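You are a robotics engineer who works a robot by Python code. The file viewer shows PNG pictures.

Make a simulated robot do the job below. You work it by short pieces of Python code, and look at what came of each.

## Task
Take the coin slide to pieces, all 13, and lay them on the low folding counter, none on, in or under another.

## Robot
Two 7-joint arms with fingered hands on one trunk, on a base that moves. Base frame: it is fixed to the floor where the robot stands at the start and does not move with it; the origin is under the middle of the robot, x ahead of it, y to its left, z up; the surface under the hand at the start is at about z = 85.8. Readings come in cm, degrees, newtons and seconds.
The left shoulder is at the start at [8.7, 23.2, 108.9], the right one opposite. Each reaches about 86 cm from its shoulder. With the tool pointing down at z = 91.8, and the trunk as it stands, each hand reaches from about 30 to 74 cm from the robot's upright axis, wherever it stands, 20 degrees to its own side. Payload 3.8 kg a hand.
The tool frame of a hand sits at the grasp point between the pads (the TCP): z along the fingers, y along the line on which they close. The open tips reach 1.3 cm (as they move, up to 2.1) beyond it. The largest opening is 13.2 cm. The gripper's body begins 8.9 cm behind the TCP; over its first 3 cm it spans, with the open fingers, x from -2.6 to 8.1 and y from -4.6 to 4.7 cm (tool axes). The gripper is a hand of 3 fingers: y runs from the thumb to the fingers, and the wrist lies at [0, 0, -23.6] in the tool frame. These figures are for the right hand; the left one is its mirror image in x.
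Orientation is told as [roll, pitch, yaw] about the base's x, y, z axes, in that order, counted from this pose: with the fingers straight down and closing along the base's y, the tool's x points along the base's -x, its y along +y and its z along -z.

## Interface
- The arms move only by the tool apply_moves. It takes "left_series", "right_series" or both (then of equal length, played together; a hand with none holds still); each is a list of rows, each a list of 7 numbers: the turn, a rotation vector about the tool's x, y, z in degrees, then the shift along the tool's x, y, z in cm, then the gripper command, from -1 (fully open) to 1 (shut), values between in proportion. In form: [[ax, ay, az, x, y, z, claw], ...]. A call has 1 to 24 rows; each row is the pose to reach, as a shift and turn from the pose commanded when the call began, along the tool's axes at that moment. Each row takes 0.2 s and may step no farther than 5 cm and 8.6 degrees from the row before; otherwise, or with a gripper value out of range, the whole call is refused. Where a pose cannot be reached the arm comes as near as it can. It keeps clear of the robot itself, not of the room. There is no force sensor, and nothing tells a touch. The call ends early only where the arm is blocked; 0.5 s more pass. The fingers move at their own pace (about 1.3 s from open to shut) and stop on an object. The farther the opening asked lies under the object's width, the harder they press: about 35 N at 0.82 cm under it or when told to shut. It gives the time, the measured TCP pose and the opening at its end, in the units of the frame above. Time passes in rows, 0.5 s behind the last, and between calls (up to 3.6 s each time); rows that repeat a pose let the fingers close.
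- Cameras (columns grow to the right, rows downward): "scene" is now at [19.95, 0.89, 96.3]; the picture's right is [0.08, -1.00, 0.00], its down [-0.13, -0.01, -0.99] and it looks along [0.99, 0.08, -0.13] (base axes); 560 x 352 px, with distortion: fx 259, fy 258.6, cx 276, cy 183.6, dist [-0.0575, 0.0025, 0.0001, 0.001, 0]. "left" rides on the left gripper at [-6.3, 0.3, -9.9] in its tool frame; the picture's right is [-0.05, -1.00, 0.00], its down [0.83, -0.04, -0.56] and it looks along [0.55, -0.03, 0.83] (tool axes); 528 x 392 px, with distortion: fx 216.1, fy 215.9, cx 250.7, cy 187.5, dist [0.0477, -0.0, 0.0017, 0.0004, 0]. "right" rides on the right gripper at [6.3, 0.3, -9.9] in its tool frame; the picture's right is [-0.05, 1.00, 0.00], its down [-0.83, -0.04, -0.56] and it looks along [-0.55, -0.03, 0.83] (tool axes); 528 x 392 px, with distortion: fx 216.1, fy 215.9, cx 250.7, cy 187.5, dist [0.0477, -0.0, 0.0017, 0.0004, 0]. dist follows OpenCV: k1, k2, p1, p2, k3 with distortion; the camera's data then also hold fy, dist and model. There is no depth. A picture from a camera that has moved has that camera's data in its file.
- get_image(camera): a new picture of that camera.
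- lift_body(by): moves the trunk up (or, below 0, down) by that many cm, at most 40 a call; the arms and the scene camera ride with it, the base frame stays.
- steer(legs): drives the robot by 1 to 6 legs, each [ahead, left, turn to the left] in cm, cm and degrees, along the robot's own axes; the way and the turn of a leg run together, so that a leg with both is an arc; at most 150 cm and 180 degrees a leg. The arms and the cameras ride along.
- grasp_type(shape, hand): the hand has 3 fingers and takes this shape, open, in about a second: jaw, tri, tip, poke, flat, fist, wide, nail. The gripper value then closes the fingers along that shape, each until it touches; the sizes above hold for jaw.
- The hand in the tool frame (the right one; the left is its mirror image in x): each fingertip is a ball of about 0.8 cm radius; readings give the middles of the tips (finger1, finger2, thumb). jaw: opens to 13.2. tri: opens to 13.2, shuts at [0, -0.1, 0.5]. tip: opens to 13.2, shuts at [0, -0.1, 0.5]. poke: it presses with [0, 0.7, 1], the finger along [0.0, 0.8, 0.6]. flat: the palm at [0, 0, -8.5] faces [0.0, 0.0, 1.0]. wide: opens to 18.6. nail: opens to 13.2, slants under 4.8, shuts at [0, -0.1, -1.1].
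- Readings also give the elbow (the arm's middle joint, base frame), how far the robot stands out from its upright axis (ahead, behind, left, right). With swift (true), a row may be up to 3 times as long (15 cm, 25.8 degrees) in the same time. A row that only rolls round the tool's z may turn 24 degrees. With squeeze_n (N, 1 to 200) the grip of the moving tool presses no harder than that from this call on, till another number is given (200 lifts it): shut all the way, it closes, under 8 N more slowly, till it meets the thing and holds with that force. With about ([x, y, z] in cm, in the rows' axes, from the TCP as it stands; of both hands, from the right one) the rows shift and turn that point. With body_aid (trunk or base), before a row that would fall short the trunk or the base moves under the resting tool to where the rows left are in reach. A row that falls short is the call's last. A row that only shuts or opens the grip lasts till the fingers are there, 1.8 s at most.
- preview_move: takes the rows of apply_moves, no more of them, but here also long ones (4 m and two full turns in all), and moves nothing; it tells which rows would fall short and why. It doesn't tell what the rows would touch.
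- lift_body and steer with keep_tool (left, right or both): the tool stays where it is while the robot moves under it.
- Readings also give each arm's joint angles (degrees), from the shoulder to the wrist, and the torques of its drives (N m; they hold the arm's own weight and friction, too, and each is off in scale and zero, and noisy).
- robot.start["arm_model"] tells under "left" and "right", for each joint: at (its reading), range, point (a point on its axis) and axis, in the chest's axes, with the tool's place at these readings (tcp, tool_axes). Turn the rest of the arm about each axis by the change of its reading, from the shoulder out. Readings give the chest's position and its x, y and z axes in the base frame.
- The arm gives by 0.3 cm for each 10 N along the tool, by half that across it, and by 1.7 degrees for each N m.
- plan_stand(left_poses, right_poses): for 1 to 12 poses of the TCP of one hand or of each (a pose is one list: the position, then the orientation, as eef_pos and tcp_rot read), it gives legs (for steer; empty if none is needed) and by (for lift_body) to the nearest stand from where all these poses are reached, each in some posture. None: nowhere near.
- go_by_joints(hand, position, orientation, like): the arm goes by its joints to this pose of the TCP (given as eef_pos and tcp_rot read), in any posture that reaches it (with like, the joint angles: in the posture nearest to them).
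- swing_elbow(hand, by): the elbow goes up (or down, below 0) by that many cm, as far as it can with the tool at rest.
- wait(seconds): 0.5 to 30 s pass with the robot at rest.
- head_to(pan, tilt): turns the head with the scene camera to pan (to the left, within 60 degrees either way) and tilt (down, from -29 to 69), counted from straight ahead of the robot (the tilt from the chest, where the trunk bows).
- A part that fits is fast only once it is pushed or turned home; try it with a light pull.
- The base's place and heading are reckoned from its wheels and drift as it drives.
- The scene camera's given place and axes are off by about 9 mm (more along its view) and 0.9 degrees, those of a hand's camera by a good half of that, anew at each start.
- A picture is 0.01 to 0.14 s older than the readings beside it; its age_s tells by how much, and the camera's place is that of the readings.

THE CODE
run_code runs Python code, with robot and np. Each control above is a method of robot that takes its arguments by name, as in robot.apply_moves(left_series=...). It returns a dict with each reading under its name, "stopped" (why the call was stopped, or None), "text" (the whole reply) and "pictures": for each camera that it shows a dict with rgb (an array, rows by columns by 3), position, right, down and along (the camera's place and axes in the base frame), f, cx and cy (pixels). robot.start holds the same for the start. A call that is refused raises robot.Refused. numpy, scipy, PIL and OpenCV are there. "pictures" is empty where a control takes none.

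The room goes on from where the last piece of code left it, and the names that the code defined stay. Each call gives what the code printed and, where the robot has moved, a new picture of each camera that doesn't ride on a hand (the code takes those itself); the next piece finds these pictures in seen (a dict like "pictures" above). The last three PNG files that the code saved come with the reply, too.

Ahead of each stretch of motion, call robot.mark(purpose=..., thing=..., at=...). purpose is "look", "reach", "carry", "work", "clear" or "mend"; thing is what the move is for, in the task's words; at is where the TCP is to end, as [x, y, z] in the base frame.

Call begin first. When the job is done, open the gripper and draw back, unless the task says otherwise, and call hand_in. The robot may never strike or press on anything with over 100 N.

Request:
begin()

```text
The code runs in /workdir/runs/start0.
time_s: 0.0
left_eef_pos: [47.13, 18.51, 113.44]
left_tcp_rot: [0.0, 0.0, 0.1]
left_grip_width: 13.2
left_shape: jaw
left_fingertips: [[-1.23, 7.41, 0.58], [1.22, 7.36, 0.52], [0.05, -7.54, 0.35]]
left_joint angles: [136.9, 68.0, -66.9, 90.3, -63.3, 115.2, -28.8]
left_joint torques: [11.78, 2.07, 6.49, -3.33, 0.0, 0.33, 0.04]
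left_elbow: [32.15, 40.25, 123.24]
right_eef_pos: [40.98, -15.95, 105.57]
right_tcp_rot: [0.1, 0.0, -0.1]
right_grip_width: 13.18
right_shape: jaw
right_fingertips: [[1.24, 7.42, 0.52], [-1.24, 7.41, 0.49], [-0.02, -7.5, 0.3]]
right_joint angles: [115.6, 66.0, -45.0, 113.4, 114.4, -115.2, -8.2]
right_joint torques: [13.71, 3.49, 5.79, -3.38, 0.13, 0.12, -0.06]
right_elbow: [34.44, -41.72, 115.4]
trunk travel left (down, up): [-37.5, 10.7]
robot x, y, heading: [-0.13, 0.03, -0.1]
stands out: [55.9, 28.0, 47.5, 49.1]
chest position: [4.24, -0.05, 107.52]
chest axes: [[0.8929, 0.0, -0.4503], [0.0, 1.0, 0.0], [0.4503, 0.0, 0.8929]]
head pan, tilt: [4.8, 7.2]
at 0 s; pictures: scene
```

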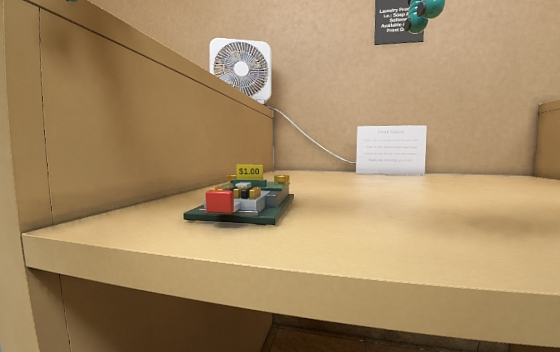

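```python
import numpy as np, cv2, json
from PIL import Image
print(robot.start.keys())
print(robot.start['text'])
print(json.dumps(robot.start['arm_model'], default=lambda o: np.array(o).tolist()))
P={}
for c in ['scene','left','right']:
    r=robot.get_image(camera=c)
    p=r['pictures'][c]
    P[c]=p
    print(c,{k:v for k,v in p.items() if k!='rgb'})
    im=Image.fromarray(p['rgb']); im=im.resize((im.width*2,im.height*2),Image.LANCZOS); im.save(f'{c}.png')
```

```text
dict_keys(['stopped', 'text', 'time_s', 'left_eef_pos', 'left_tcp_rot', 'left_grip_width', 'left_shape', 'left_fingertips', 'left_joint angles', 'left_joint torques', 'left_elbow', 'right_eef_pos', 'right_tcp_rot', 'right_grip_width', 'right_shape', 'right_fingertips', 'right_joint angles', 'right_joint torques', 'right_elbow', 'trunk travel left (down, up)', 'robot x, y, heading', 'stands out', 'chest position', 'chest axes', 'head pan, tilt', 'pictures', 'arm_model'])
time_s: 0.0
left_eef_pos: [47.13, 18.51, 113.44]
left_tcp_rot: [0.0, 0.0, 0.1]
left_grip_width: 13.2
left_shape: jaw
left_fingertips: [[-1.23, 7.41, 0.58], [1.22, 7.36, 0.52], [0.05, -7.54, 0.35]]
left_joint angles: [136.9, 68.0, -66.9, 90.3, -63.3, 115.2, -28.8]
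left_joint torques: [11.78, 2.07, 6.49, -3.33, 0.0, 0.33, 0.04]
left_elbow: [32.15, 40.25, 123.24]
right_eef_pos: [40.98, -15.95, 105.57]
right_tcp_rot: [0.1, 0.0, -0.1]
right_grip_width: 13.18
right_shape: jaw
right_fingertips: [[1.24, 7.42, 0.52], [-1.24, 7.41, 0.49], [-0.02, -7.5, 0.3]]
right_joint angles: [115.6, 66.0, -45.0, 113.4, 114.4, -115.2, -8.2]
right_joint torques: [13.71, 3.49, 5.79, -3.38, 0.13, 0.12, -0.06]
right_elbow: [34.44, -41.72, 115.4]
trunk travel left (down, up): [-37.5, 10.7]
robot x, y, heading: [-0.13, 0.03, -0.1]
stands out: [55.9, 28.0, 47.5, 49.1]
chest position: [4.24, -0.05, 107.52]
chest axes: [[0.8929, 0.0, -0.4503], [0.0, 1.0, 0.0], [0.4503, 0.0, 0.8929]]
head pan, tilt: [4.8, 7.2]
{"left": {"at": [136.87, 67.96, -66.93, 90.34, -63.3, 115.16, -28.81], "range": [[-66.0, 170.0], [-23.0, 147.0], [-147.0, 147.0], [2.0, 144.0], [-164.0, 164.0], [-115.0, 115.0], [-172.0, 172.0]], "point": [[2.0, 17.39, 0.0], [3.39, 23.25, 3.37], [7.58, 29.09, 9.85], [17.93, 40.38, 26.69], [21.1, 34.6, 34.17], [25.12, 18.57, 45.84], [27.6, 18.56, 40.93]], "axis": [[0.0, -0.9553, -0.2955], [-0.7299, -0.202, 0.6531], [-0.4323, -0.6036, -0.6699], [0.879, -0.1163, -0.4625], [-0.1987, 0.7923, -0.5768], [0.7822, 0.4828, 0.3938], [-0.45, 0.0007, 0.893]], "slides": [false, false, false, false, false, false, false], "tcp": [35.76, 18.55, 24.74], "tool_axes": [[-0.893, -0.0011, -0.45], [-0.0007, 1.0, -0.0011], [0.45, -0.0007, -0.893]]}, "right": {"at": [115.58, 66.03, -44.98, 113.37, 114.37, -115.17, -8.22], "range": [[-66.0, 170.0], [-23.0, 147.0], [-147.0, 147.0], [2.0, 144.0], [-164.0, 164.0], [-115.0, 115.0], [-172.0, 172.0]], "point": [[2.0, -17.39, 0.0], [3.84, -23.43, 2.79], [9.58, -29.57, 7.57], [23.5, -41.84, 20.76], [24.6, -34.21, 27.09], [23.07, -16.09, 35.97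], [25.55, -16.09, 31.06]], "axis": [[0.0, -0.9553, 0.2955], [0.4317, -0.2666, -0.8617], [0.5937, -0.6353, 0.4939], [-0.7855, -0.3243, 0.527], [-0.0752, 0.8954, 0.4389], [0.8837, -0.1441, 0.4454], [0.4502, 0.0006, -0.8929]], "slides": [false, false, false, false, false, false, false], "tcp": [33.71, -16.08, 14.87], "tool_axes": [[-0.8929, 0.0012, -0.4502], [0.0008, 1.0, 0.001], [0.4502, 0.0006, -0.8929]]}}
scene {'position': array([19.95,  0.89, 96.3 ]), 'right': array([ 0.0845, -0.9964,  0.    ]), 'down': array([-0.1255, -0.0106, -0.992 ]), 'along': array([ 0.9885,  0.0838, -0.1259]), 'f': 259.0, 'cx': 276.0, 'cy': 183.6, 'fy': 258.6, 'dist': array([-0.0575,  0.0025,  0.0001,  0.001 ,  0.    ]), 'model': 'radial', 'age_s': 0.042}
left {'position': array([ 53.37,  18.78, 123.45]), 'right': array([ 0.0533, -0.9986,  0.0025]), 'down': array([-0.8306, -0.043 ,  0.5553]), 'along': array([-0.5544, -0.0317, -0.8316]), 'f': 216.1, 'cx': 250.7, 'cy': 187.5, 'fy': 215.9, 'dist': array([ 0.0477, -0.    ,  0.0017,  0.0004,  0.    ]), 'model': 'radial', 'age_s': 0.035}
right {'position': array([ 34.58, -15.62, 115.54]), 'right': array([0.0541, 0.9985, 0.0017]), 'down': array([ 0.8307, -0.046 ,  0.5548]), 'along': array([ 0.5541, -0.0287, -0.832 ]), 'f': 216.1, 'cx': 250.7, 'cy': 187.5, 'fy': 215.9, 'dist': array([ 0.0477, -0.    ,  0.0017,  0.0004,  0.    ]), 'model': 'radial', 'age_s': 0.026}
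at 0 s; pictures: scene.png, left.png, right.png
```

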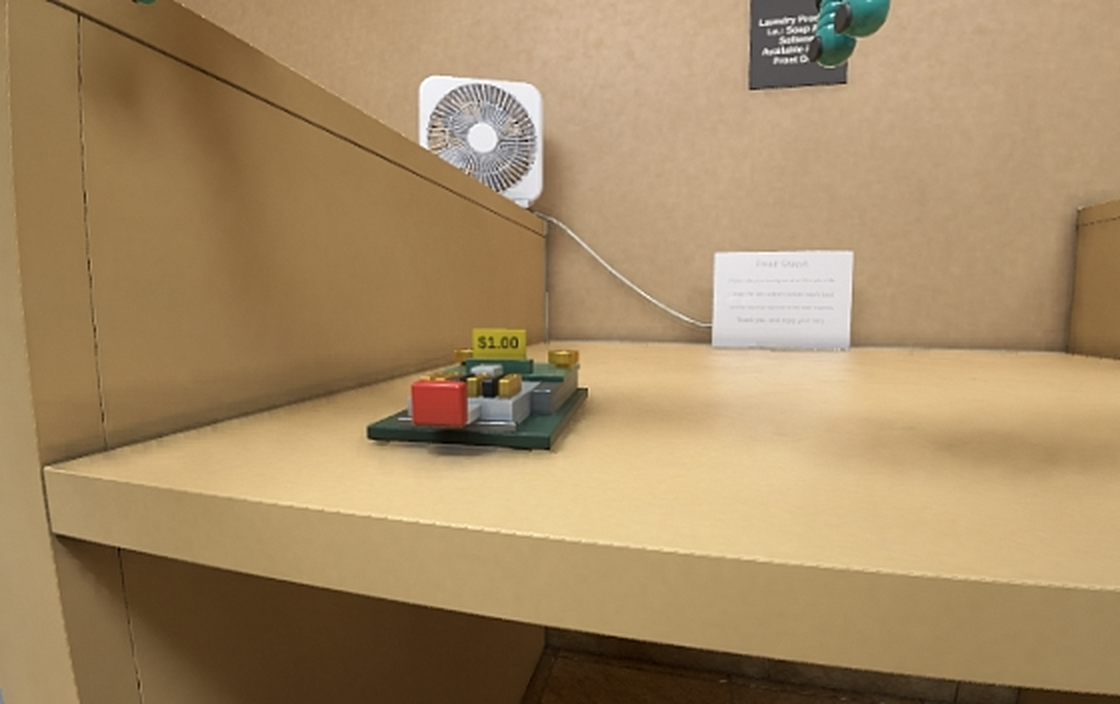

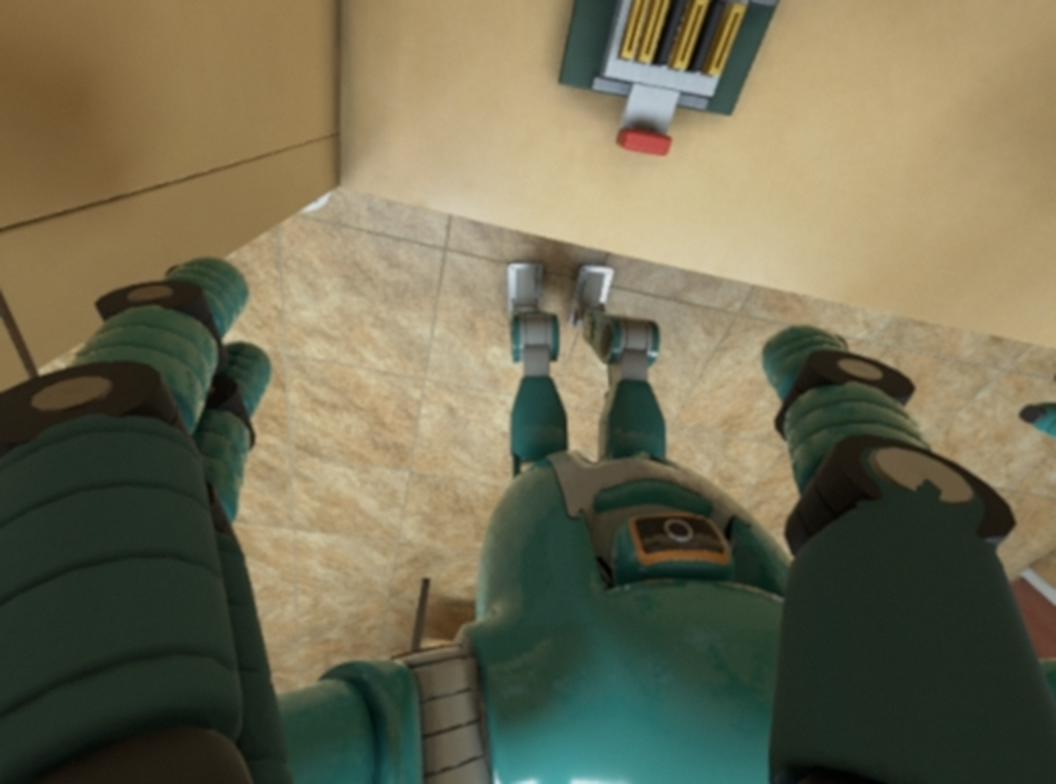

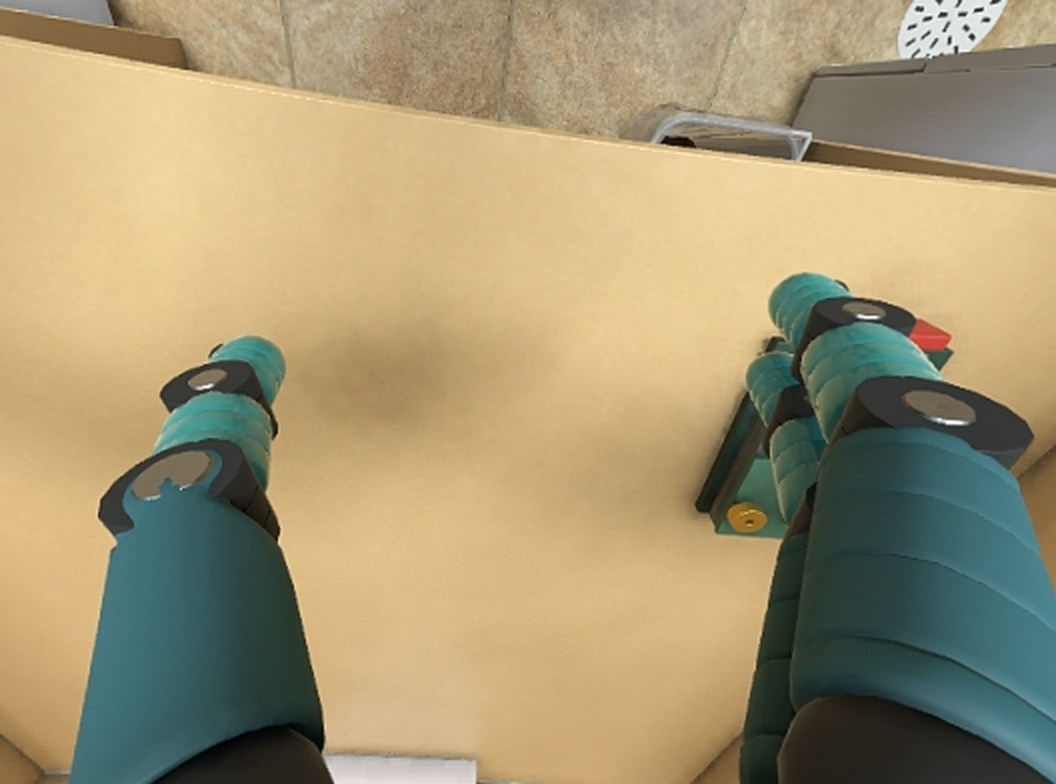

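```python
def crop(p,box,s,name):
    im=Image.fromarray(p['rgb'] if isinstance(p,dict) else p).crop(box); im=im.resize((im.width*s,im.height*s),Image.BICUBIC); im.save(name)
crop(P['scene'],(170,150,310,240),8,'a.png')
crop(P['left'],(260,0,410,100),8,'b.png')
crop(P['right'],(330,130,500,290),6,'c.png')
def ray(p,u,v):
    K=np.array([[p['f'],0,p['cx']],[0,p['fy'],p['cy']],[0,0,1]])
    n=cv2.undistortPoints(np.array([[[u,v]]],float),K,np.array(p['dist']))[0,0]
    d=n[0]*np.array(p['right'])+n[1]*np.array(p['down'])+np.array(p['along'])
    return np.array(p['position']),d/np.linalg.norm(d)
def onz(p,u,v,z):
    o,d=ray(p,u,v); return o+d*(z-o[2])/d[2]
def proj(p,X):
    X=np.atleast_2d(np.array(X,float))-np.array(p['position'])
    c=np.stack([X@np.array(p['right']),X@np.array(p['down']),X@np.array(p['along'])],1)
    K=np.array([[p['f'],0,p['cx']],[0,p['fy'],p['cy']],[0,0,1]])
    return cv2.projectPoints(c,np.zeros(3),np.zeros(3),K,np.array(p['dist']))[0][:,0]
def tri(obs):
    A=np.zeros((3,3));b=np.zeros(3)
    for p,u,v in obs:
        o,d=ray(p,u,v);M=np.eye(3)-np.outer(d,d);A+=M;b+=M@o
    X=np.linalg.solve(A,b)
    return X,[np.round(proj(p,X)[0]-[u,v],1) for p,u,v in obs]
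np.set_printoptions(precision=2,suppress=True)
for uv in [(184,219),(274,224),(294,199),(24,233),(559,296),(273,171),(535,177),(356,174),(425,175)]:
    print(uv,onz(P['scene'],*uv,85.8))
for uv in [(280,41),(366,57),(170,93),(527,172)]:
    print(uv,onz(P['left'],*uv,85.8))
for uv in [(349,255),(374,259),(0,19),(527,93),(238,381)]:
    print(uv,onz(P['right'],*uv,85.8))
```

```text
(184, 219) [57.52 18.45 85.8 ]
(274, 224) [56.12  4.25 85.8 ]
(294, 199) [75.97  1.68 85.8 ]
(24, 233) [47.95 36.67 85.8 ]
(559, 296) [ 38.05 -18.63  85.8 ]
(273, 171) [154.47  13.87  85.8 ]
(535, 177) [ 134.84 -102.59   85.8 ]
(356, 174) [140.38 -25.69  85.8 ]
(425, 175) [138.57 -55.95  85.8 ]
(280, 41) [53.56 14.53 85.8 ]
(366, 57) [52.15  1.72 85.8 ]
(170, 93) [45.83 31.24 85.8 ]
(527, 172) [ 34.57 -34.29  85.8 ]
(349, 255) [72.11  2.58 85.8 ]
(374, 259) [73.52  7.84 85.8 ]
(0, 19) [ 31.98 -41.37  85.8 ]
(527, 93) [42.4  17.49 85.8 ]
(238, 381) [141.03 -26.13  85.8 ]
at 0 s; pictures: a.png, b.png, c.png
```

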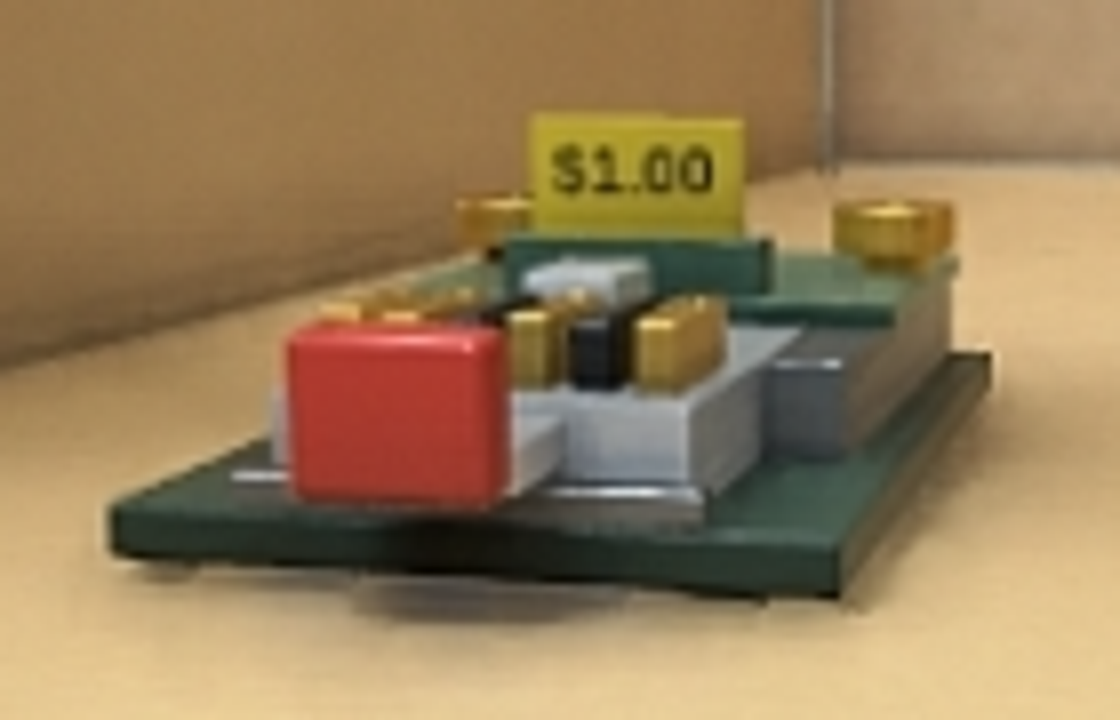

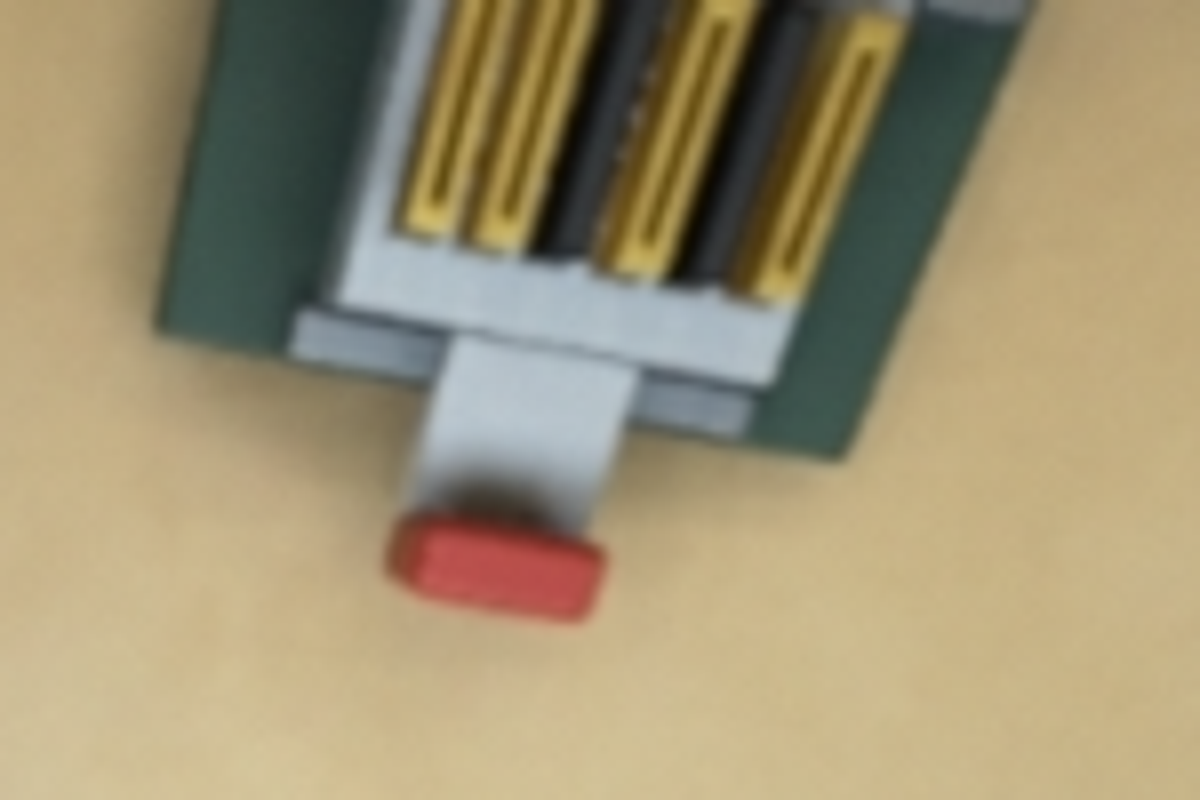

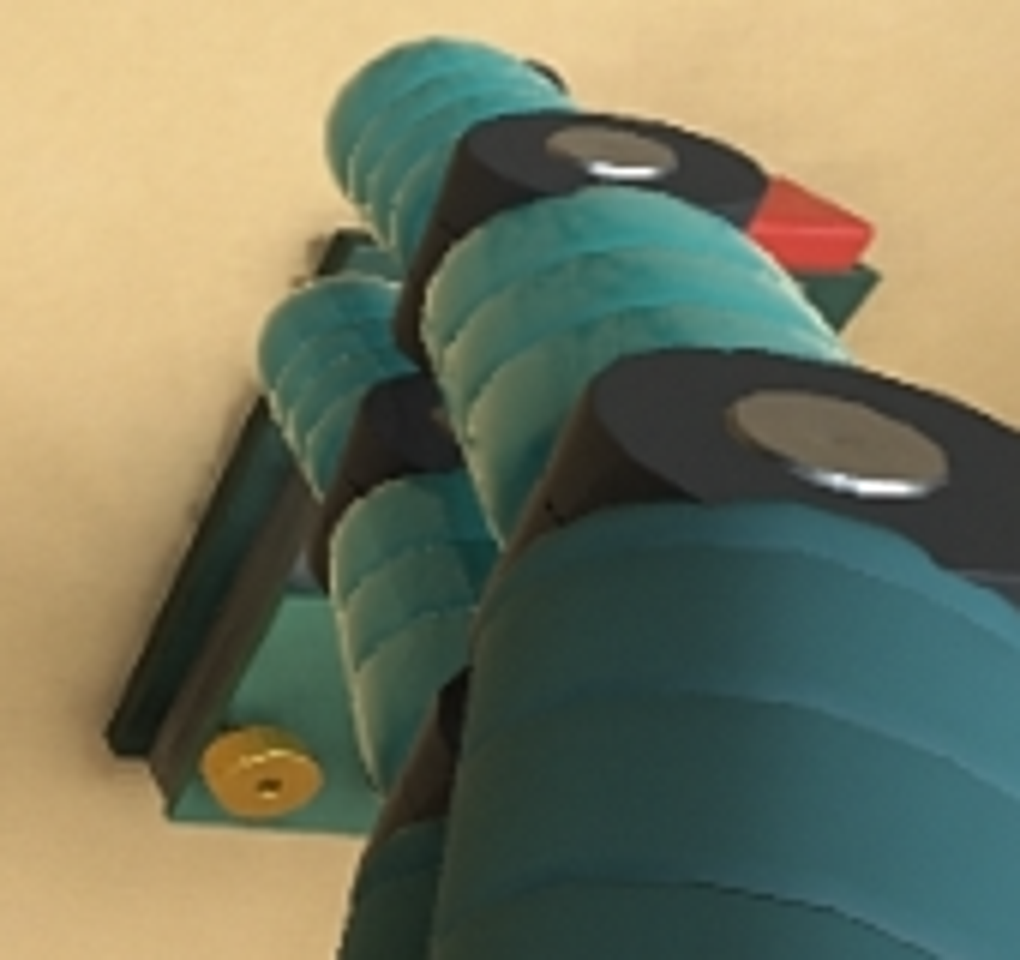

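```python
S,L,R=P['scene'],P['left'],P['right']
def sc(u,v): return (S,170+(u+.5)/8-.5,150+(v+.5)/8-.5)
def lc(u,v): return (L,260+(u+.5)/8-.5,(v+.5)/8-.5)
def rc(u,v): return (R,330+(u+.5)/6-.5,130+(v+.5)/6-.5)
print('FL top',tri([sc(110,508),lc(158,325),rc(878,275)]))
print('FR top',tri([sc(840,543),lc(845,458)]))
print('BR top',tri([sc(990,354),rc(118,755)]))
print('nut R top',tri([sc(893,204),rc(268,783)]))
print('red top front right',tri([sc(505,328),lc(590,620),rc(770,225)]))
print('counter corner',tri([(S,24,233),(L,170,93)]))
# wall
for x in [46,60,80,100,120]:
    y=31.2-(x-45.8)*0.17
    print(x,y,[proj(S,[x,y,z])[0] for z in (85.8,105,110,115)])
for uv in [(262,132),(298,133)]: print('foot',onz(L,*uv,2))
for poses in ([[72,3,91,0,0,0],[73,13,91,0,0,0],[73,13,91,0,0,150],[73,13,91,0,0,-150],[73,13,100,0,0,0],[55,8,90,0,0,84],[50,-25,87,0,0,84]],):
    r=robot.plan_stand(right_poses=poses); print(r['text'])
```

```text
FL top (array([53.04, 15.58, 87.88]), [array([5.8, 0.2]), array([-5.8,  5.1]), array([-0.3,  2.3])])
FR top (array([52.16,  3.37, 88.03]), [array([ 3.4, -1.6]), array([-4. ,  0.6])])
BR top (array([69.76,  1.59, 87.88]), [array([0.7, 0.6]), array([1. , 0.5])])
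nut R top (array([66.24,  3.64, 91.77]), [array([1.3, 1.1]), array([2.1, 1. ])])
red top front right (array([49.43,  8.29, 91.73]), [array([ 1.7, -0.5]), array([-5.3,  5.2]), array([-4.8,  4.5])])
counter corner (array([45.25, 31.69, 86.72]), [array([10.4,  1.4]), array([-4.1,  4.9])])
46 31.166 [array([ 44.82, 240.02]), array([28.77, 75.62]), array([26.67, 30.46]), array([ 25.72, -14.58])]
60 28.785999999999998 [array([132.81, 213.46]), array([125.61,  97.72]), array([124.29,  66.14]), array([123.26,  34.29])]
80 25.386 [array([196.7 , 194.34]), array([193.92, 113.94]), array([193.34,  92.25]), array([192.83,  70.33])]
100 21.985999999999997 [array([231.19, 184.06]), array([230.01, 122.69]), array([229.74, 106.25]), array([229.5 ,  89.66])]
120 18.586 [array([252.65, 177.69]), array([252.15, 128.12]), array([252.04, 114.91]), array([251.94, 101.59])]
foot [11.16  9.71  2.  ]
foot [ 11.59 -11.05   2.  ]
legs: [[7.5, 15.0, 0.0], [0.0, 0.0, 30.0]]
by: 0.0
at 0 s; pictures: scene
```

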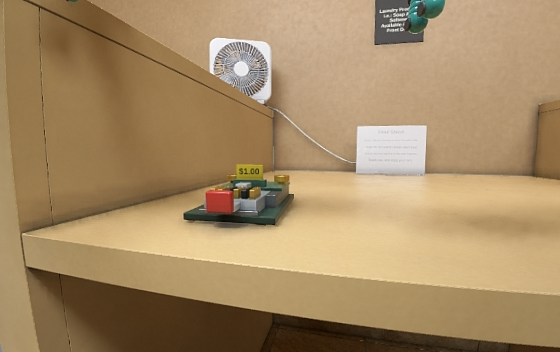

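```python
robot.mark(purpose="reach",thing="coin slide",at=[41,-16,115.6])
r=robot.lift_body(by=10)
print(r['text'])
r=robot.head_to(pan=8,tilt=28)
print(r['text'])
S2=r['pictures']['scene']; print({k:v for k,v in S2.items() if k!='rgb'})
```

```text
time_s: 1.8
left_eef_pos: [47.41, 18.62, 123.12]
left_tcp_rot: [0.0, 0.2, 0.0]
left_grip_width: 13.2
left_shape: jaw
left_fingertips: [[-1.23, 7.41, 0.58], [1.22, 7.36, 0.52], [0.05, -7.54, 0.35]]
left_joint angles: [115.6, 57.9, -64.3, 78.0, -70.1, 115.1, -37.7]
left_joint torques: [13.59, 4.15, 6.6, -2.47, 0.1, 0.43, 0.07]
left_elbow: [29.01, 37.85, 133.15]
right_eef_pos: [41.22, -16.02, 115.32]
right_tcp_rot: [0.1, 0.2, 0.0]
right_grip_width: 13.18
right_shape: jaw
right_fingertips: [[1.24, 7.42, 0.52], [-1.24, 7.41, 0.49], [-0.02, -7.5, 0.3]]
right_joint angles: [97.2, 57.7, -46.6, 103.1, 106.8, -115.3, -17.6]
right_joint torques: [15.01, 4.62, 6.12, -2.32, 0.21, 0.05, -0.02]
right_elbow: [30.41, -40.49, 125.65]
trunk travel left (down, up): [-47.5, 0.7]
robot x, y, heading: [-0.12, 0.03, -0.1]
stands out: [56.2, 28.0, 45.0, 47.8]
chest position: [-0.79, -0.04, 117.68]
chest axes: [[0.9862, 0.0, -0.1655], [0.0, 1.0, 0.0], [0.1655, 0.0, 0.9862]]
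head pan, tilt: [4.8, 7.2]
time_s: 3.0
left_eef_pos: [47.25, 18.62, 123.33]
left_tcp_rot: [-0.2, 0.0, -0.1]
left_grip_width: 13.2
left_shape: jaw
left_fingertips: [[-1.23, 7.41, 0.58], [1.22, 7.36, 0.52], [0.05, -7.54, 0.35]]
left_joint angles: [115.7, 58.0, -64.3, 78.1, -70.1, 115.1, -37.6]
left_joint torques: [14.02, 3.76, 6.67, -2.94, 0.01, 0.34, 0.02]
left_elbow: [28.71, 37.86, 133.46]
right_eef_pos: [40.92, -16.08, 115.56]
right_tcp_rot: [-0.1, 0.0, -0.1]
right_grip_width: 13.18
right_shape: jaw
right_fingertips: [[1.24, 7.42, 0.52], [-1.24, 7.41, 0.49], [-0.02, -7.5, 0.3]]
right_joint angles: [97.2, 57.7, -46.6, 103.2, 106.8, -115.2, -17.5]
right_joint torques: [15.5, 4.66, 6.24, -2.62, 0.1, 0.14, -0.04]
right_elbow: [30.35, -40.53, 125.48]
trunk travel left (down, up): [-47.5, 0.7]
robot x, y, heading: [-0.13, 0.03, -0.1]
stands out: [55.9, 28.0, 45.1, 47.9]
chest position: [-1.08, -0.08, 117.69]
chest axes: [[0.9866, 0.0, -0.1631], [0.0, 1.0, 0.0], [0.1631, 0.0, 0.9866]]
head pan, tilt: [8.0, 28.0]
Traceback (most recent call last):
  File "code4", line 7, in <module>
    S2=r['pictures']['scene']; print({k:v for k,v in S2.items() if k!='rgb'})
       ~~~~~~~~~~~~~^^^^^^^^^
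KeyError: 'scene'
at 3 s; pictures: scene
```

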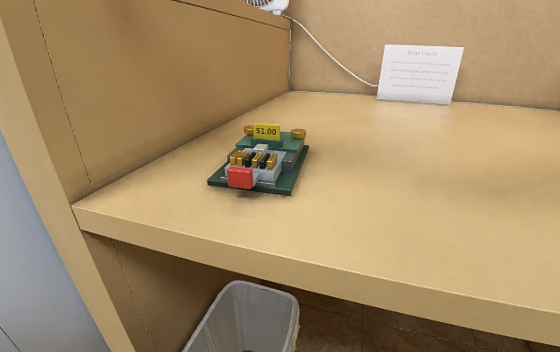

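```python
def snap(c):
    r=robot.get_image(camera=c); p=r['pictures'][c]; p['read']={k:v for k,v in r.items() if k not in('pictures','text')}; return p
S2=snap('scene');L2=snap('left');R2=snap('right')
print({k:v for k,v in S2.items() if k not in('rgb',)})
crop(S2,(195,110,325,205),9,'a.png')
crop(L2,(230,0,430,130),6,'b.png')
crop(R2,(0,0,528,392),2,'c.png')
for uv in [(240,281),(297,297),(73,207),(559,325),(290,91),(559,113)]: print(uv,onz(S2,*uv,85.8),onz(S2,*uv,35))
```

```text
{'position': array([ 20.95,   1.43, 105.38]), 'right': array([ 0.14, -0.99,  0.  ]), 'down': array([-0.47, -0.07, -0.88]), 'along': array([ 0.87,  0.12, -0.47]), 'f': 259.0, 'cx': 276.0, 'cy': 183.6, 'fy': 258.6, 'dist': array([-0.06,  0.  ,  0.  ,  0.  ,  0.  ]), 'model': 'radial', 'age_s': 0.027, 'read': {'stopped': None, 'taken': ''}}
(240, 281) [37.44  7.19 85.8 ] [80.22 22.13 35.  ]
(297, 297) [36.4   1.72 85.8 ] [76.49  2.46 35.  ]
(73, 207) [46.37 34.21 85.8 ] [112.32 119.24  35.  ]
(559, 325) [ 35.82 -20.23  85.8 ] [ 74.41 -76.43  35.  ]
(290, 91) [157.13  13.39  85.8 ] [510.46  44.42  35.  ]
(559, 113) [131.66 -95.5   85.8 ] [ 418.91 -347.     35.  ]
at 3 s; pictures: a.png, b.png, c.png
```

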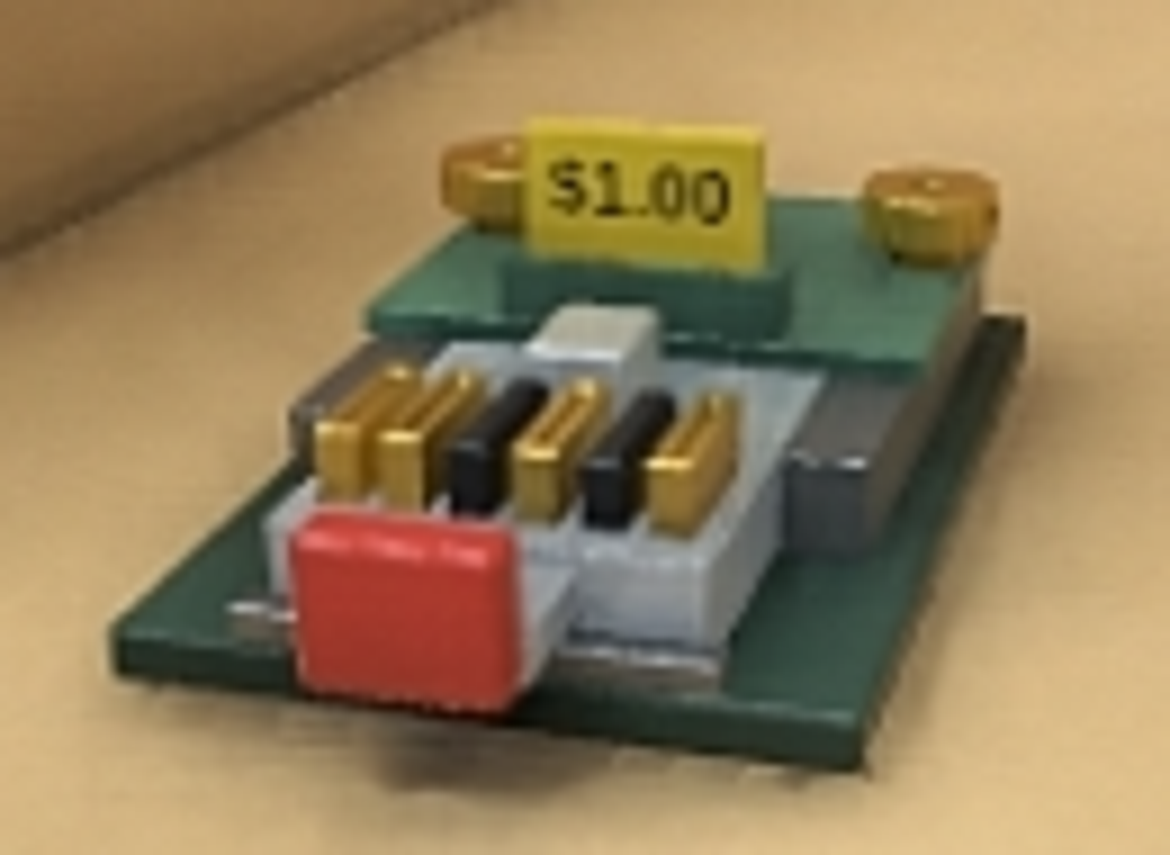

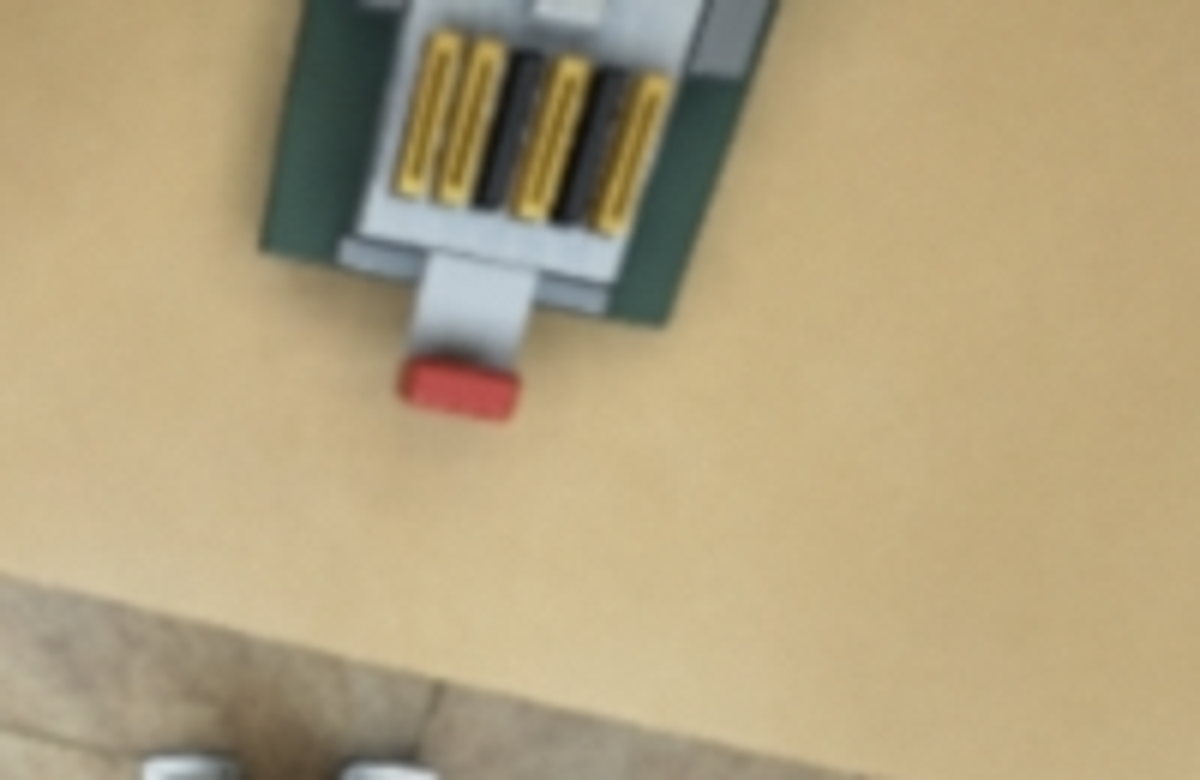

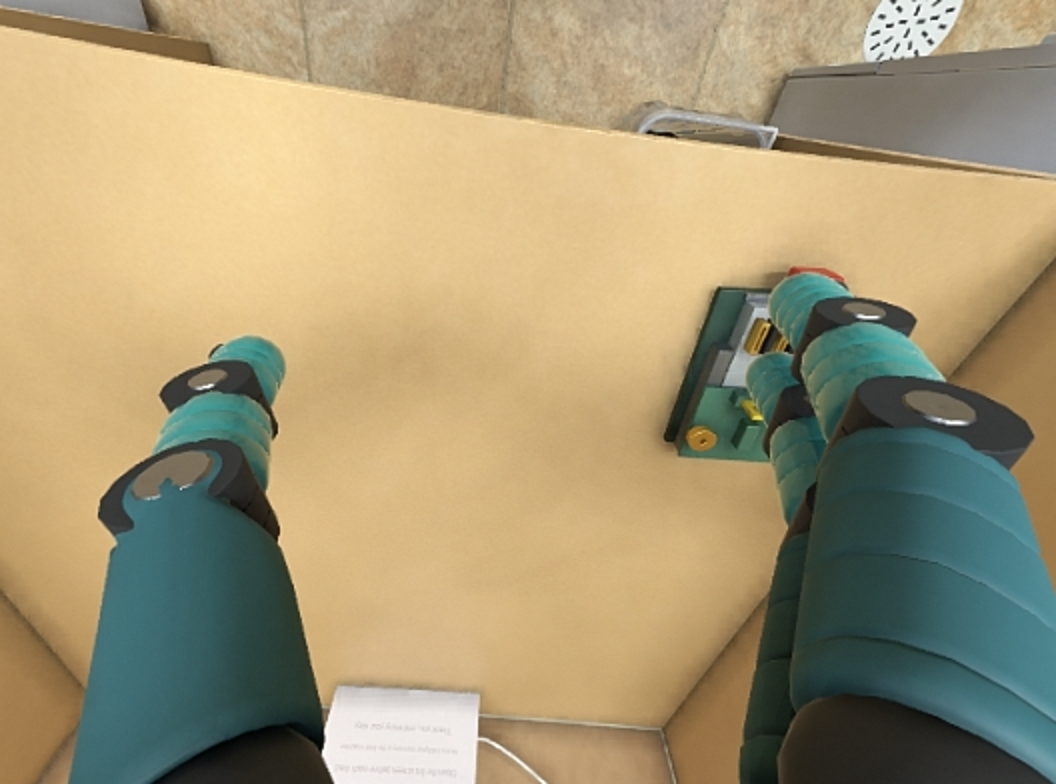

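```python
from scipy.spatial.transform import Rotation as Rot
from scipy.optimize import least_squares
R0=np.diag([-1.,1,-1])
def Rrpy(rpy): return Rot.from_euler('xyz',rpy,degrees=True).as_matrix()@R0
def rpy_of(Rm): return Rot.from_matrix(Rm@R0.T).as_euler('xyz',degrees=True)
AM=robot.start['arm_model']
def fk(hand,q):
    m=AM[hand]; Rm=np.eye(3); t=np.zeros(3); pts=[]
    for i in range(7):
        a=np.array(m['axis'][i]);a=a/np.linalg.norm(a);p=np.array(m['point'][i])
        pts.append(Rm@p+t)
        Ri=Rot.from_rotvec(a*np.radians(q[i]-m['at'][i])).as_matrix()
        t=Rm@(p-Ri@p)+t; Rm=Rm@Ri
    return Rm@np.array(m['tcp'])+t, Rm@np.array(m['tool_axes']).T, pts
last=r
Cp=np.array(r['chest position']);Ca=np.array(r['chest axes']).T
p,Rm,pts=fk('right',r['right_joint angles']); print(Cp+Ca@p,rpy_of(Ca@Rm),Cp+Ca@pts[3])
def ik(hand,pos,rpy,Cp,Ca,q0,w=0.002):
    rg=np.array(AM[hand]['range'])
    Rt=Rrpy(rpy)
    def f(q):
        p,Rm,_=fk(hand,q)
        return np.r_[Cp+Ca@p-pos,Rot.from_matrix(Ca@Rm@Rt.T).as_rotvec()*30,w*(q-q0)[:6]]
    s=least_squares(f,np.clip(q0,rg[:,0]+.1,rg[:,1]-.1),bounds=(rg[:,0],rg[:,1]))
    return s.x,np.linalg.norm(s.fun[:6]),Cp+Ca@fk(hand,s.x)[2][3]
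q0=np.array(r['right_joint angles'])
for st in [(14,8,0),(14,10,10),(16,12,0),(14,8,18)]:
    Rz=Rot.from_euler('z',st[2],degrees=True).as_matrix()
    c=Rz@Cp+[st[0],st[1],0];a=Rz@Ca
    print(st,'left hand',Rz@np.array(r['left_eef_pos'])+[st[0],st[1],0])
    for pose in [(67.5,12.5,91,0),(67.5,12.5,100,0),(66.5,3.6,91,0),(55.5,11,90.5,83),(55.5,5,98,83),(48,-8,87,83),(66,-20,87,0),(48,-25,87,83)]:
        q,e,el=ik('right',np.array(pose[:3]),[0,0,pose[3]],c,a,q0)
        print('  ',pose,q.round(0),round(e,2),el.round(0))
```

```text
[ 40.8  -16.1  115.47] [ 0.07  0.04 -0.05] [ 30.11 -40.59 125.63]
(14, 8, 0) left hand [ 61.25  26.62 123.33]
   (67.5, 12.5, 91, 0) [ 93.  15. -68.  55.  81. -90. -33.] 0.0 [ 49. -11. 115.]
   (67.5, 12.5, 100, 0) [101.  17. -65.  55.  86. -97. -32.] 0.0 [ 49. -11. 120.]
   (66.5, 3.6, 91, 0) [ 86.  30. -66.  74.  81. -92. -30.] 0.0 [ 49. -21. 114.]
   (55.5, 11, 90.5, 83) [ 86.  26. -68.  93.  79. -93. -90.] 0.0 [ 49. -18. 113.]
   (55.5, 5, 98, 83) [  88.   37.  -61.  102.   87. -100.  -91.] 0.0 [ 49. -24. 117.]
   (48, -8, 87, 83) [ 66.  58. -62. 127.  75. -91. -92.] 0.0 [ 40. -37. 111.]
   (66, -20, 87, 0) [ 70.  59. -60.  85.  81. -86. -50.] 0.0 [ 41. -37. 113.]
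   (48, -25, 87, 83) [  56.   88.  -61.  126.   83.  -74. -120.] 0.0 [ 29. -46. 119.]
(14, 10, 10) left hand [ 57.3   36.54 123.33]
   (67.5, 12.5, 91, 0) [ 85.  33. -65.  75.  81. -92. -23.] 0.0 [ 53. -14. 114.]
   (67.5, 12.5, 100, 0) [ 93.  35. -62.  75.  86. -99. -22.] 0.0 [ 54. -14. 119.]
   (66.5, 3.6, 91, 0) [ 79.  47. -62.  89.  81. -92. -24.] 0.0 [ 52. -22. 114.]
   (55.5, 11, 90.5, 83) [ 79.  40. -64. 106.  79. -95. -83.] 0.0 [ 52. -19. 112.]
   (55.5, 5, 98, 83) [  81.   52.  -56.  114.   89. -100.  -85.] 0.0 [ 52. -24. 116.]
   (48, -8, 87, 83) [ 58.  74. -59. 136.  76. -85. -88.] 0.0 [ 42. -37. 114.]
   (66, -20, 87, 0) [ 61.  77. -58.  95.  86. -81. -48.] 0.0 [ 42. -37. 116.]
   (48, -25, 87, 83) [  -0.   65.   10.  130.   70. -105. -130.] 0.0 [ 25. -43. 104.]
(16, 12, 0) left hand [ 63.25  30.62 123.33]
   (67.5, 12.5, 91, 0) [ 89.  24. -67.  70.  81. -91. -27.] 0.0 [ 51. -13. 114.]
   (67.5, 12.5, 100, 0) [ 97.  26. -63.  70.  86. -99. -27.] 0.0 [ 52. -12. 119.]
   (66.5, 3.6, 91, 0) [ 83.  38. -64.  84.  81. -93. -28.] 0.0 [ 50. -21. 114.]
   (55.5, 11, 90.5, 83) [ 82.  32. -67. 103.  79. -95. -88.] 0.0 [ 50. -18. 112.]
   (55.5, 5, 98, 83) [  85.   44.  -59.  111.   88. -101.  -90.] 0.0 [ 49. -24. 116.]
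   (48, -8, 87, 83) [ 61.  66. -60. 133.  75. -89. -95.] 0.0 [ 39. -37. 112.]
   (66, -20, 87, 0) [ 67.  65. -59.  89.  82. -85. -53.] 0.0 [ 41. -36. 114.]
   (48, -25, 87, 83) [  57.   97.  -67.  127.   85.  -67. -126.] 0.0 [ 27. -43. 122.]
(14, 8, 18) left hand [ 53.18  40.31 123.33]
   (67.5, 12.5, 91, 0) [ 82.  42. -63.  82.  81. -92. -16.] 0.0 [ 56. -15. 114.]
   (67.5, 12.5, 100, 0) [  89.   44.  -60.   82.   87. -100.  -16.] 0.0 [ 57. -15. 119.]
   (66.5, 3.6, 91, 0) [ 74.  56. -60.  96.  82. -92. -18.] 0.0 [ 55. -24. 114.]
   (55.5, 11, 90.5, 83) [ 76.  46. -63. 111.  80. -95. -77.] 0.0 [ 56. -19. 112.]
   (55.5, 5, 98, 83) [  78.   58.  -54.  119.   90. -100.  -79.] 0.0 [ 55. -24. 116.]
   (48, -8, 87, 83) [ 55.  81. -60. 142.  75. -81. -81.] 0.0 [ 46. -37. 116.]
   (66, -20, 87, 0) [ 57.  88. -61. 104.  90. -73. -42.] 0.0 [ 45. -39. 119.]
   (48, -25, 87, 83) [  63.  117.  -88.  139.   82.  -52. -115.] 0.0 [ 33. -43. 129.]
at 3 s; pictures: none, as the robot has not moved
```

```python
print('far corner',onz(R2,332,365,85.8),tri([(R2,332,365),(S2,290,91),(S,273,171)]))
print('wall foot',onz(R2,527,129,85.8),onz(R2,480,182,85.8))
A=np.array([45.8,31.5]);B=onz(R2,332,365,85.8)[:2]
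n=np.array([-(B-A)[1],(B-A)[0]]);n/=np.linalg.norm(n)
for p,u,v in [(S,82,0),(S,150,39),(S,209,72),(S,273,110),(S2,240,0),(S2,290,18)]:
    o,d=ray(p,u,v);t=((A-o[:2])@n)/(d[:2]@n);print(o+t*d)
crop(L2,(0,0,528,392),2,'a.png')
crop(S2,(0,0,560,352),2,'b.png')
```

```text
far corner [159.55  14.7   85.8 ] (array([159.05,  14.15,  85.64]), [array([-1.2, -0.9]), array([-1.2, -0.3]), array([ 0.3, -0.4])])
wall foot [51.16 32.35 85.8 ] [62.17 30.55 85.8 ]
[ 53.44  30.37 117.08]
[ 67.16  28.35 117.08]
[ 90.08  24.96 117.52]
[161.09  14.48 118.06]
[103.35  23.   117.65]
[160.95  14.5  118.37]
at 3 s; pictures: a.png, b.png
```

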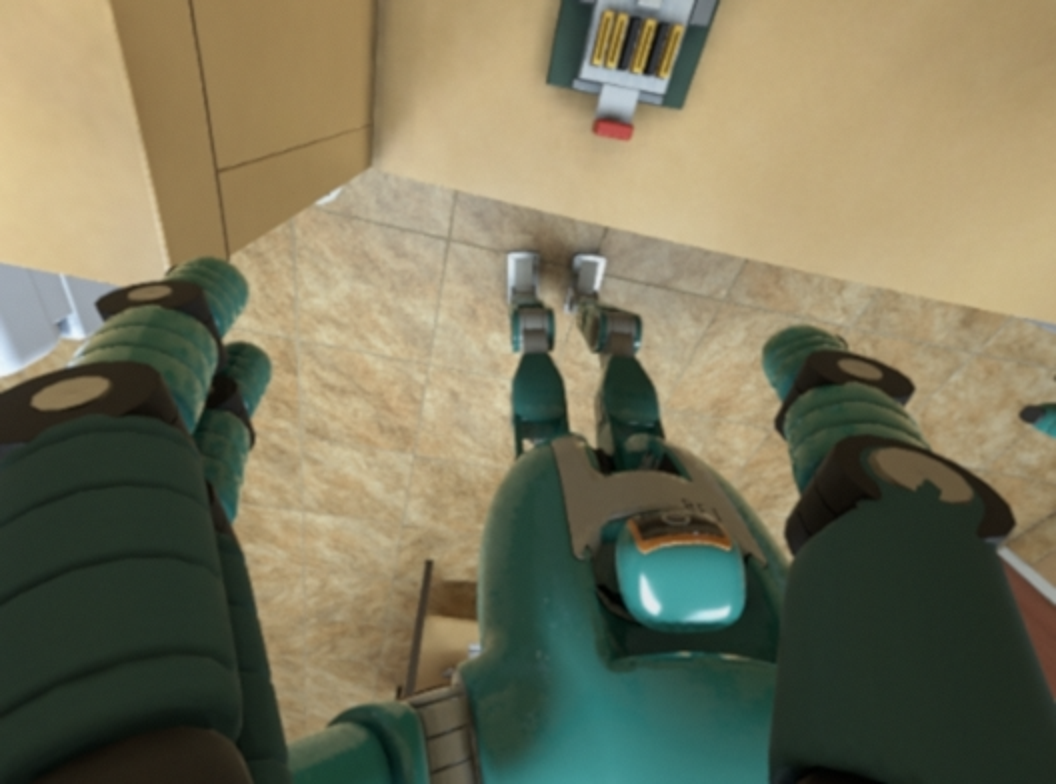

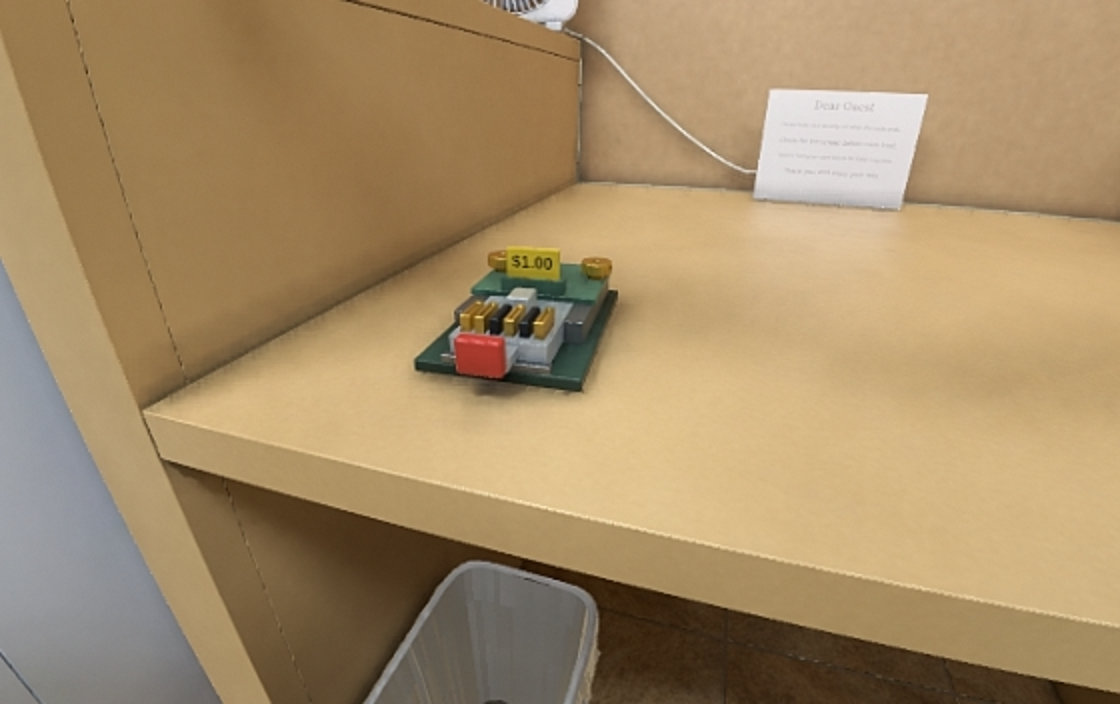

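```python
print(onz(L2,55,0,117.5),onz(L2,84,135,117.5))
robot.mark(purpose="reach",thing="coin slide",at=[55,-8,115.6])
r=robot.steer(legs=[[14,8,0]])
print(r['text'])
r=robot.head_to(pan=0,tilt=33)
S3=snap('scene');L3=snap('left');R3=snap('right')
crop(S3,(0,0,560,352),2,'a.png');crop(L3,(0,0,528,392),2,'b.png');crop(R3,(0,0,528,392),2,'c.png')
print(r['text'])
```

```text
[ 54.5   29.23 117.5 ] [ 47.    30.68 117.5 ]
time_s: 6.5
left_eef_pos: [59.82, 26.0, 123.28]
left_tcp_rot: [-0.2, 0.0, -0.1]
left_grip_width: 13.2
left_shape: jaw
left_fingertips: [[-1.23, 7.41, 0.58], [1.22, 7.36, 0.52], [0.05, -7.54, 0.35]]
left_joint angles: [115.7, 58.0, -64.2, 78.3, -70.1, 115.1, -37.5]
left_joint torques: [13.91, 3.53, 6.61, -2.88, 0.04, 0.36, 0.02]
left_elbow: [41.28, 45.02, 133.41]
right_eef_pos: [53.73, -8.68, 115.49]
right_tcp_rot: [-0.1, 0.0, -0.1]
right_grip_width: 13.18
right_shape: jaw
right_fingertips: [[1.24, 7.42, 0.52], [-1.24, 7.41, 0.49], [-0.02, -7.5, 0.3]]
right_joint angles: [97.3, 57.8, -46.6, 103.2, 106.8, -115.3, -17.5]
right_joint torques: [15.71, 3.97, 6.11, -2.73, 0.13, 0.08, -0.08]
right_elbow: [43.22, -33.15, 125.76]
trunk travel left (down, up): [-47.3, 0.8]
robot x, y, heading: [12.54, 7.29, 0.1]
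stands out: [56.0, 28.0, 45.1, 47.8]
chest position: [11.65, 7.32, 117.75]
chest axes: [[0.9865, 0.001, -0.164], [-0.001, 1.0, -0.0002], [0.164, 0.0004, 0.9865]]
head pan, tilt: [8.0, 28.0]
stopped in leg 1: the robot was blocked; the commanded pose is now the measured one
time_s: 7.6
left_eef_pos: [59.88, 25.99, 123.34]
left_tcp_rot: [-0.2, -0.1, -0.1]
left_grip_width: 13.2
left_shape: jaw
left_fingertips: [[-1.23, 7.41, 0.58], [1.22, 7.36, 0.52], [0.05, -7.54, 0.35]]
left_joint angles: [115.7, 58.0, -64.2, 78.3, -70.1, 115.1, -37.5]
left_joint torques: [14.03, 3.57, 6.81, -2.89, 0.03, 0.4, 0.04]
left_elbow: [41.42, 45.33, 133.52]
right_eef_pos: [53.61, -8.7, 115.53]
right_tcp_rot: [-0.1, 0.0, -0.1]
right_grip_width: 13.18
right_shape: jaw
right_fingertips: [[1.24, 7.42, 0.52], [-1.24, 7.41, 0.49], [-0.02, -7.5, 0.3]]
right_joint angles: [97.3, 57.8, -46.6, 103.2, 106.8, -115.3, -17.5]
right_joint torques: [15.68, 4.53, 6.25, -2.56, 0.12, 0.1, -0.06]
right_elbow: [43.22, -33.15, 125.76]
trunk travel left (down, up): [-47.3, 0.8]
robot x, y, heading: [12.57, 7.25, 0.1]
stands out: [55.9, 28.0, 45.1, 47.9]
chest position: [11.83, 7.19, 117.73]
chest axes: [[0.9865, 0.001, -0.1636], [-0.001, 1.0, 0.0], [0.1636, 0.0002, 0.9865]]
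head pan, tilt: [0.1, 32.9]
at 8 s; pictures: scene, a.png, b.png, c.png
```

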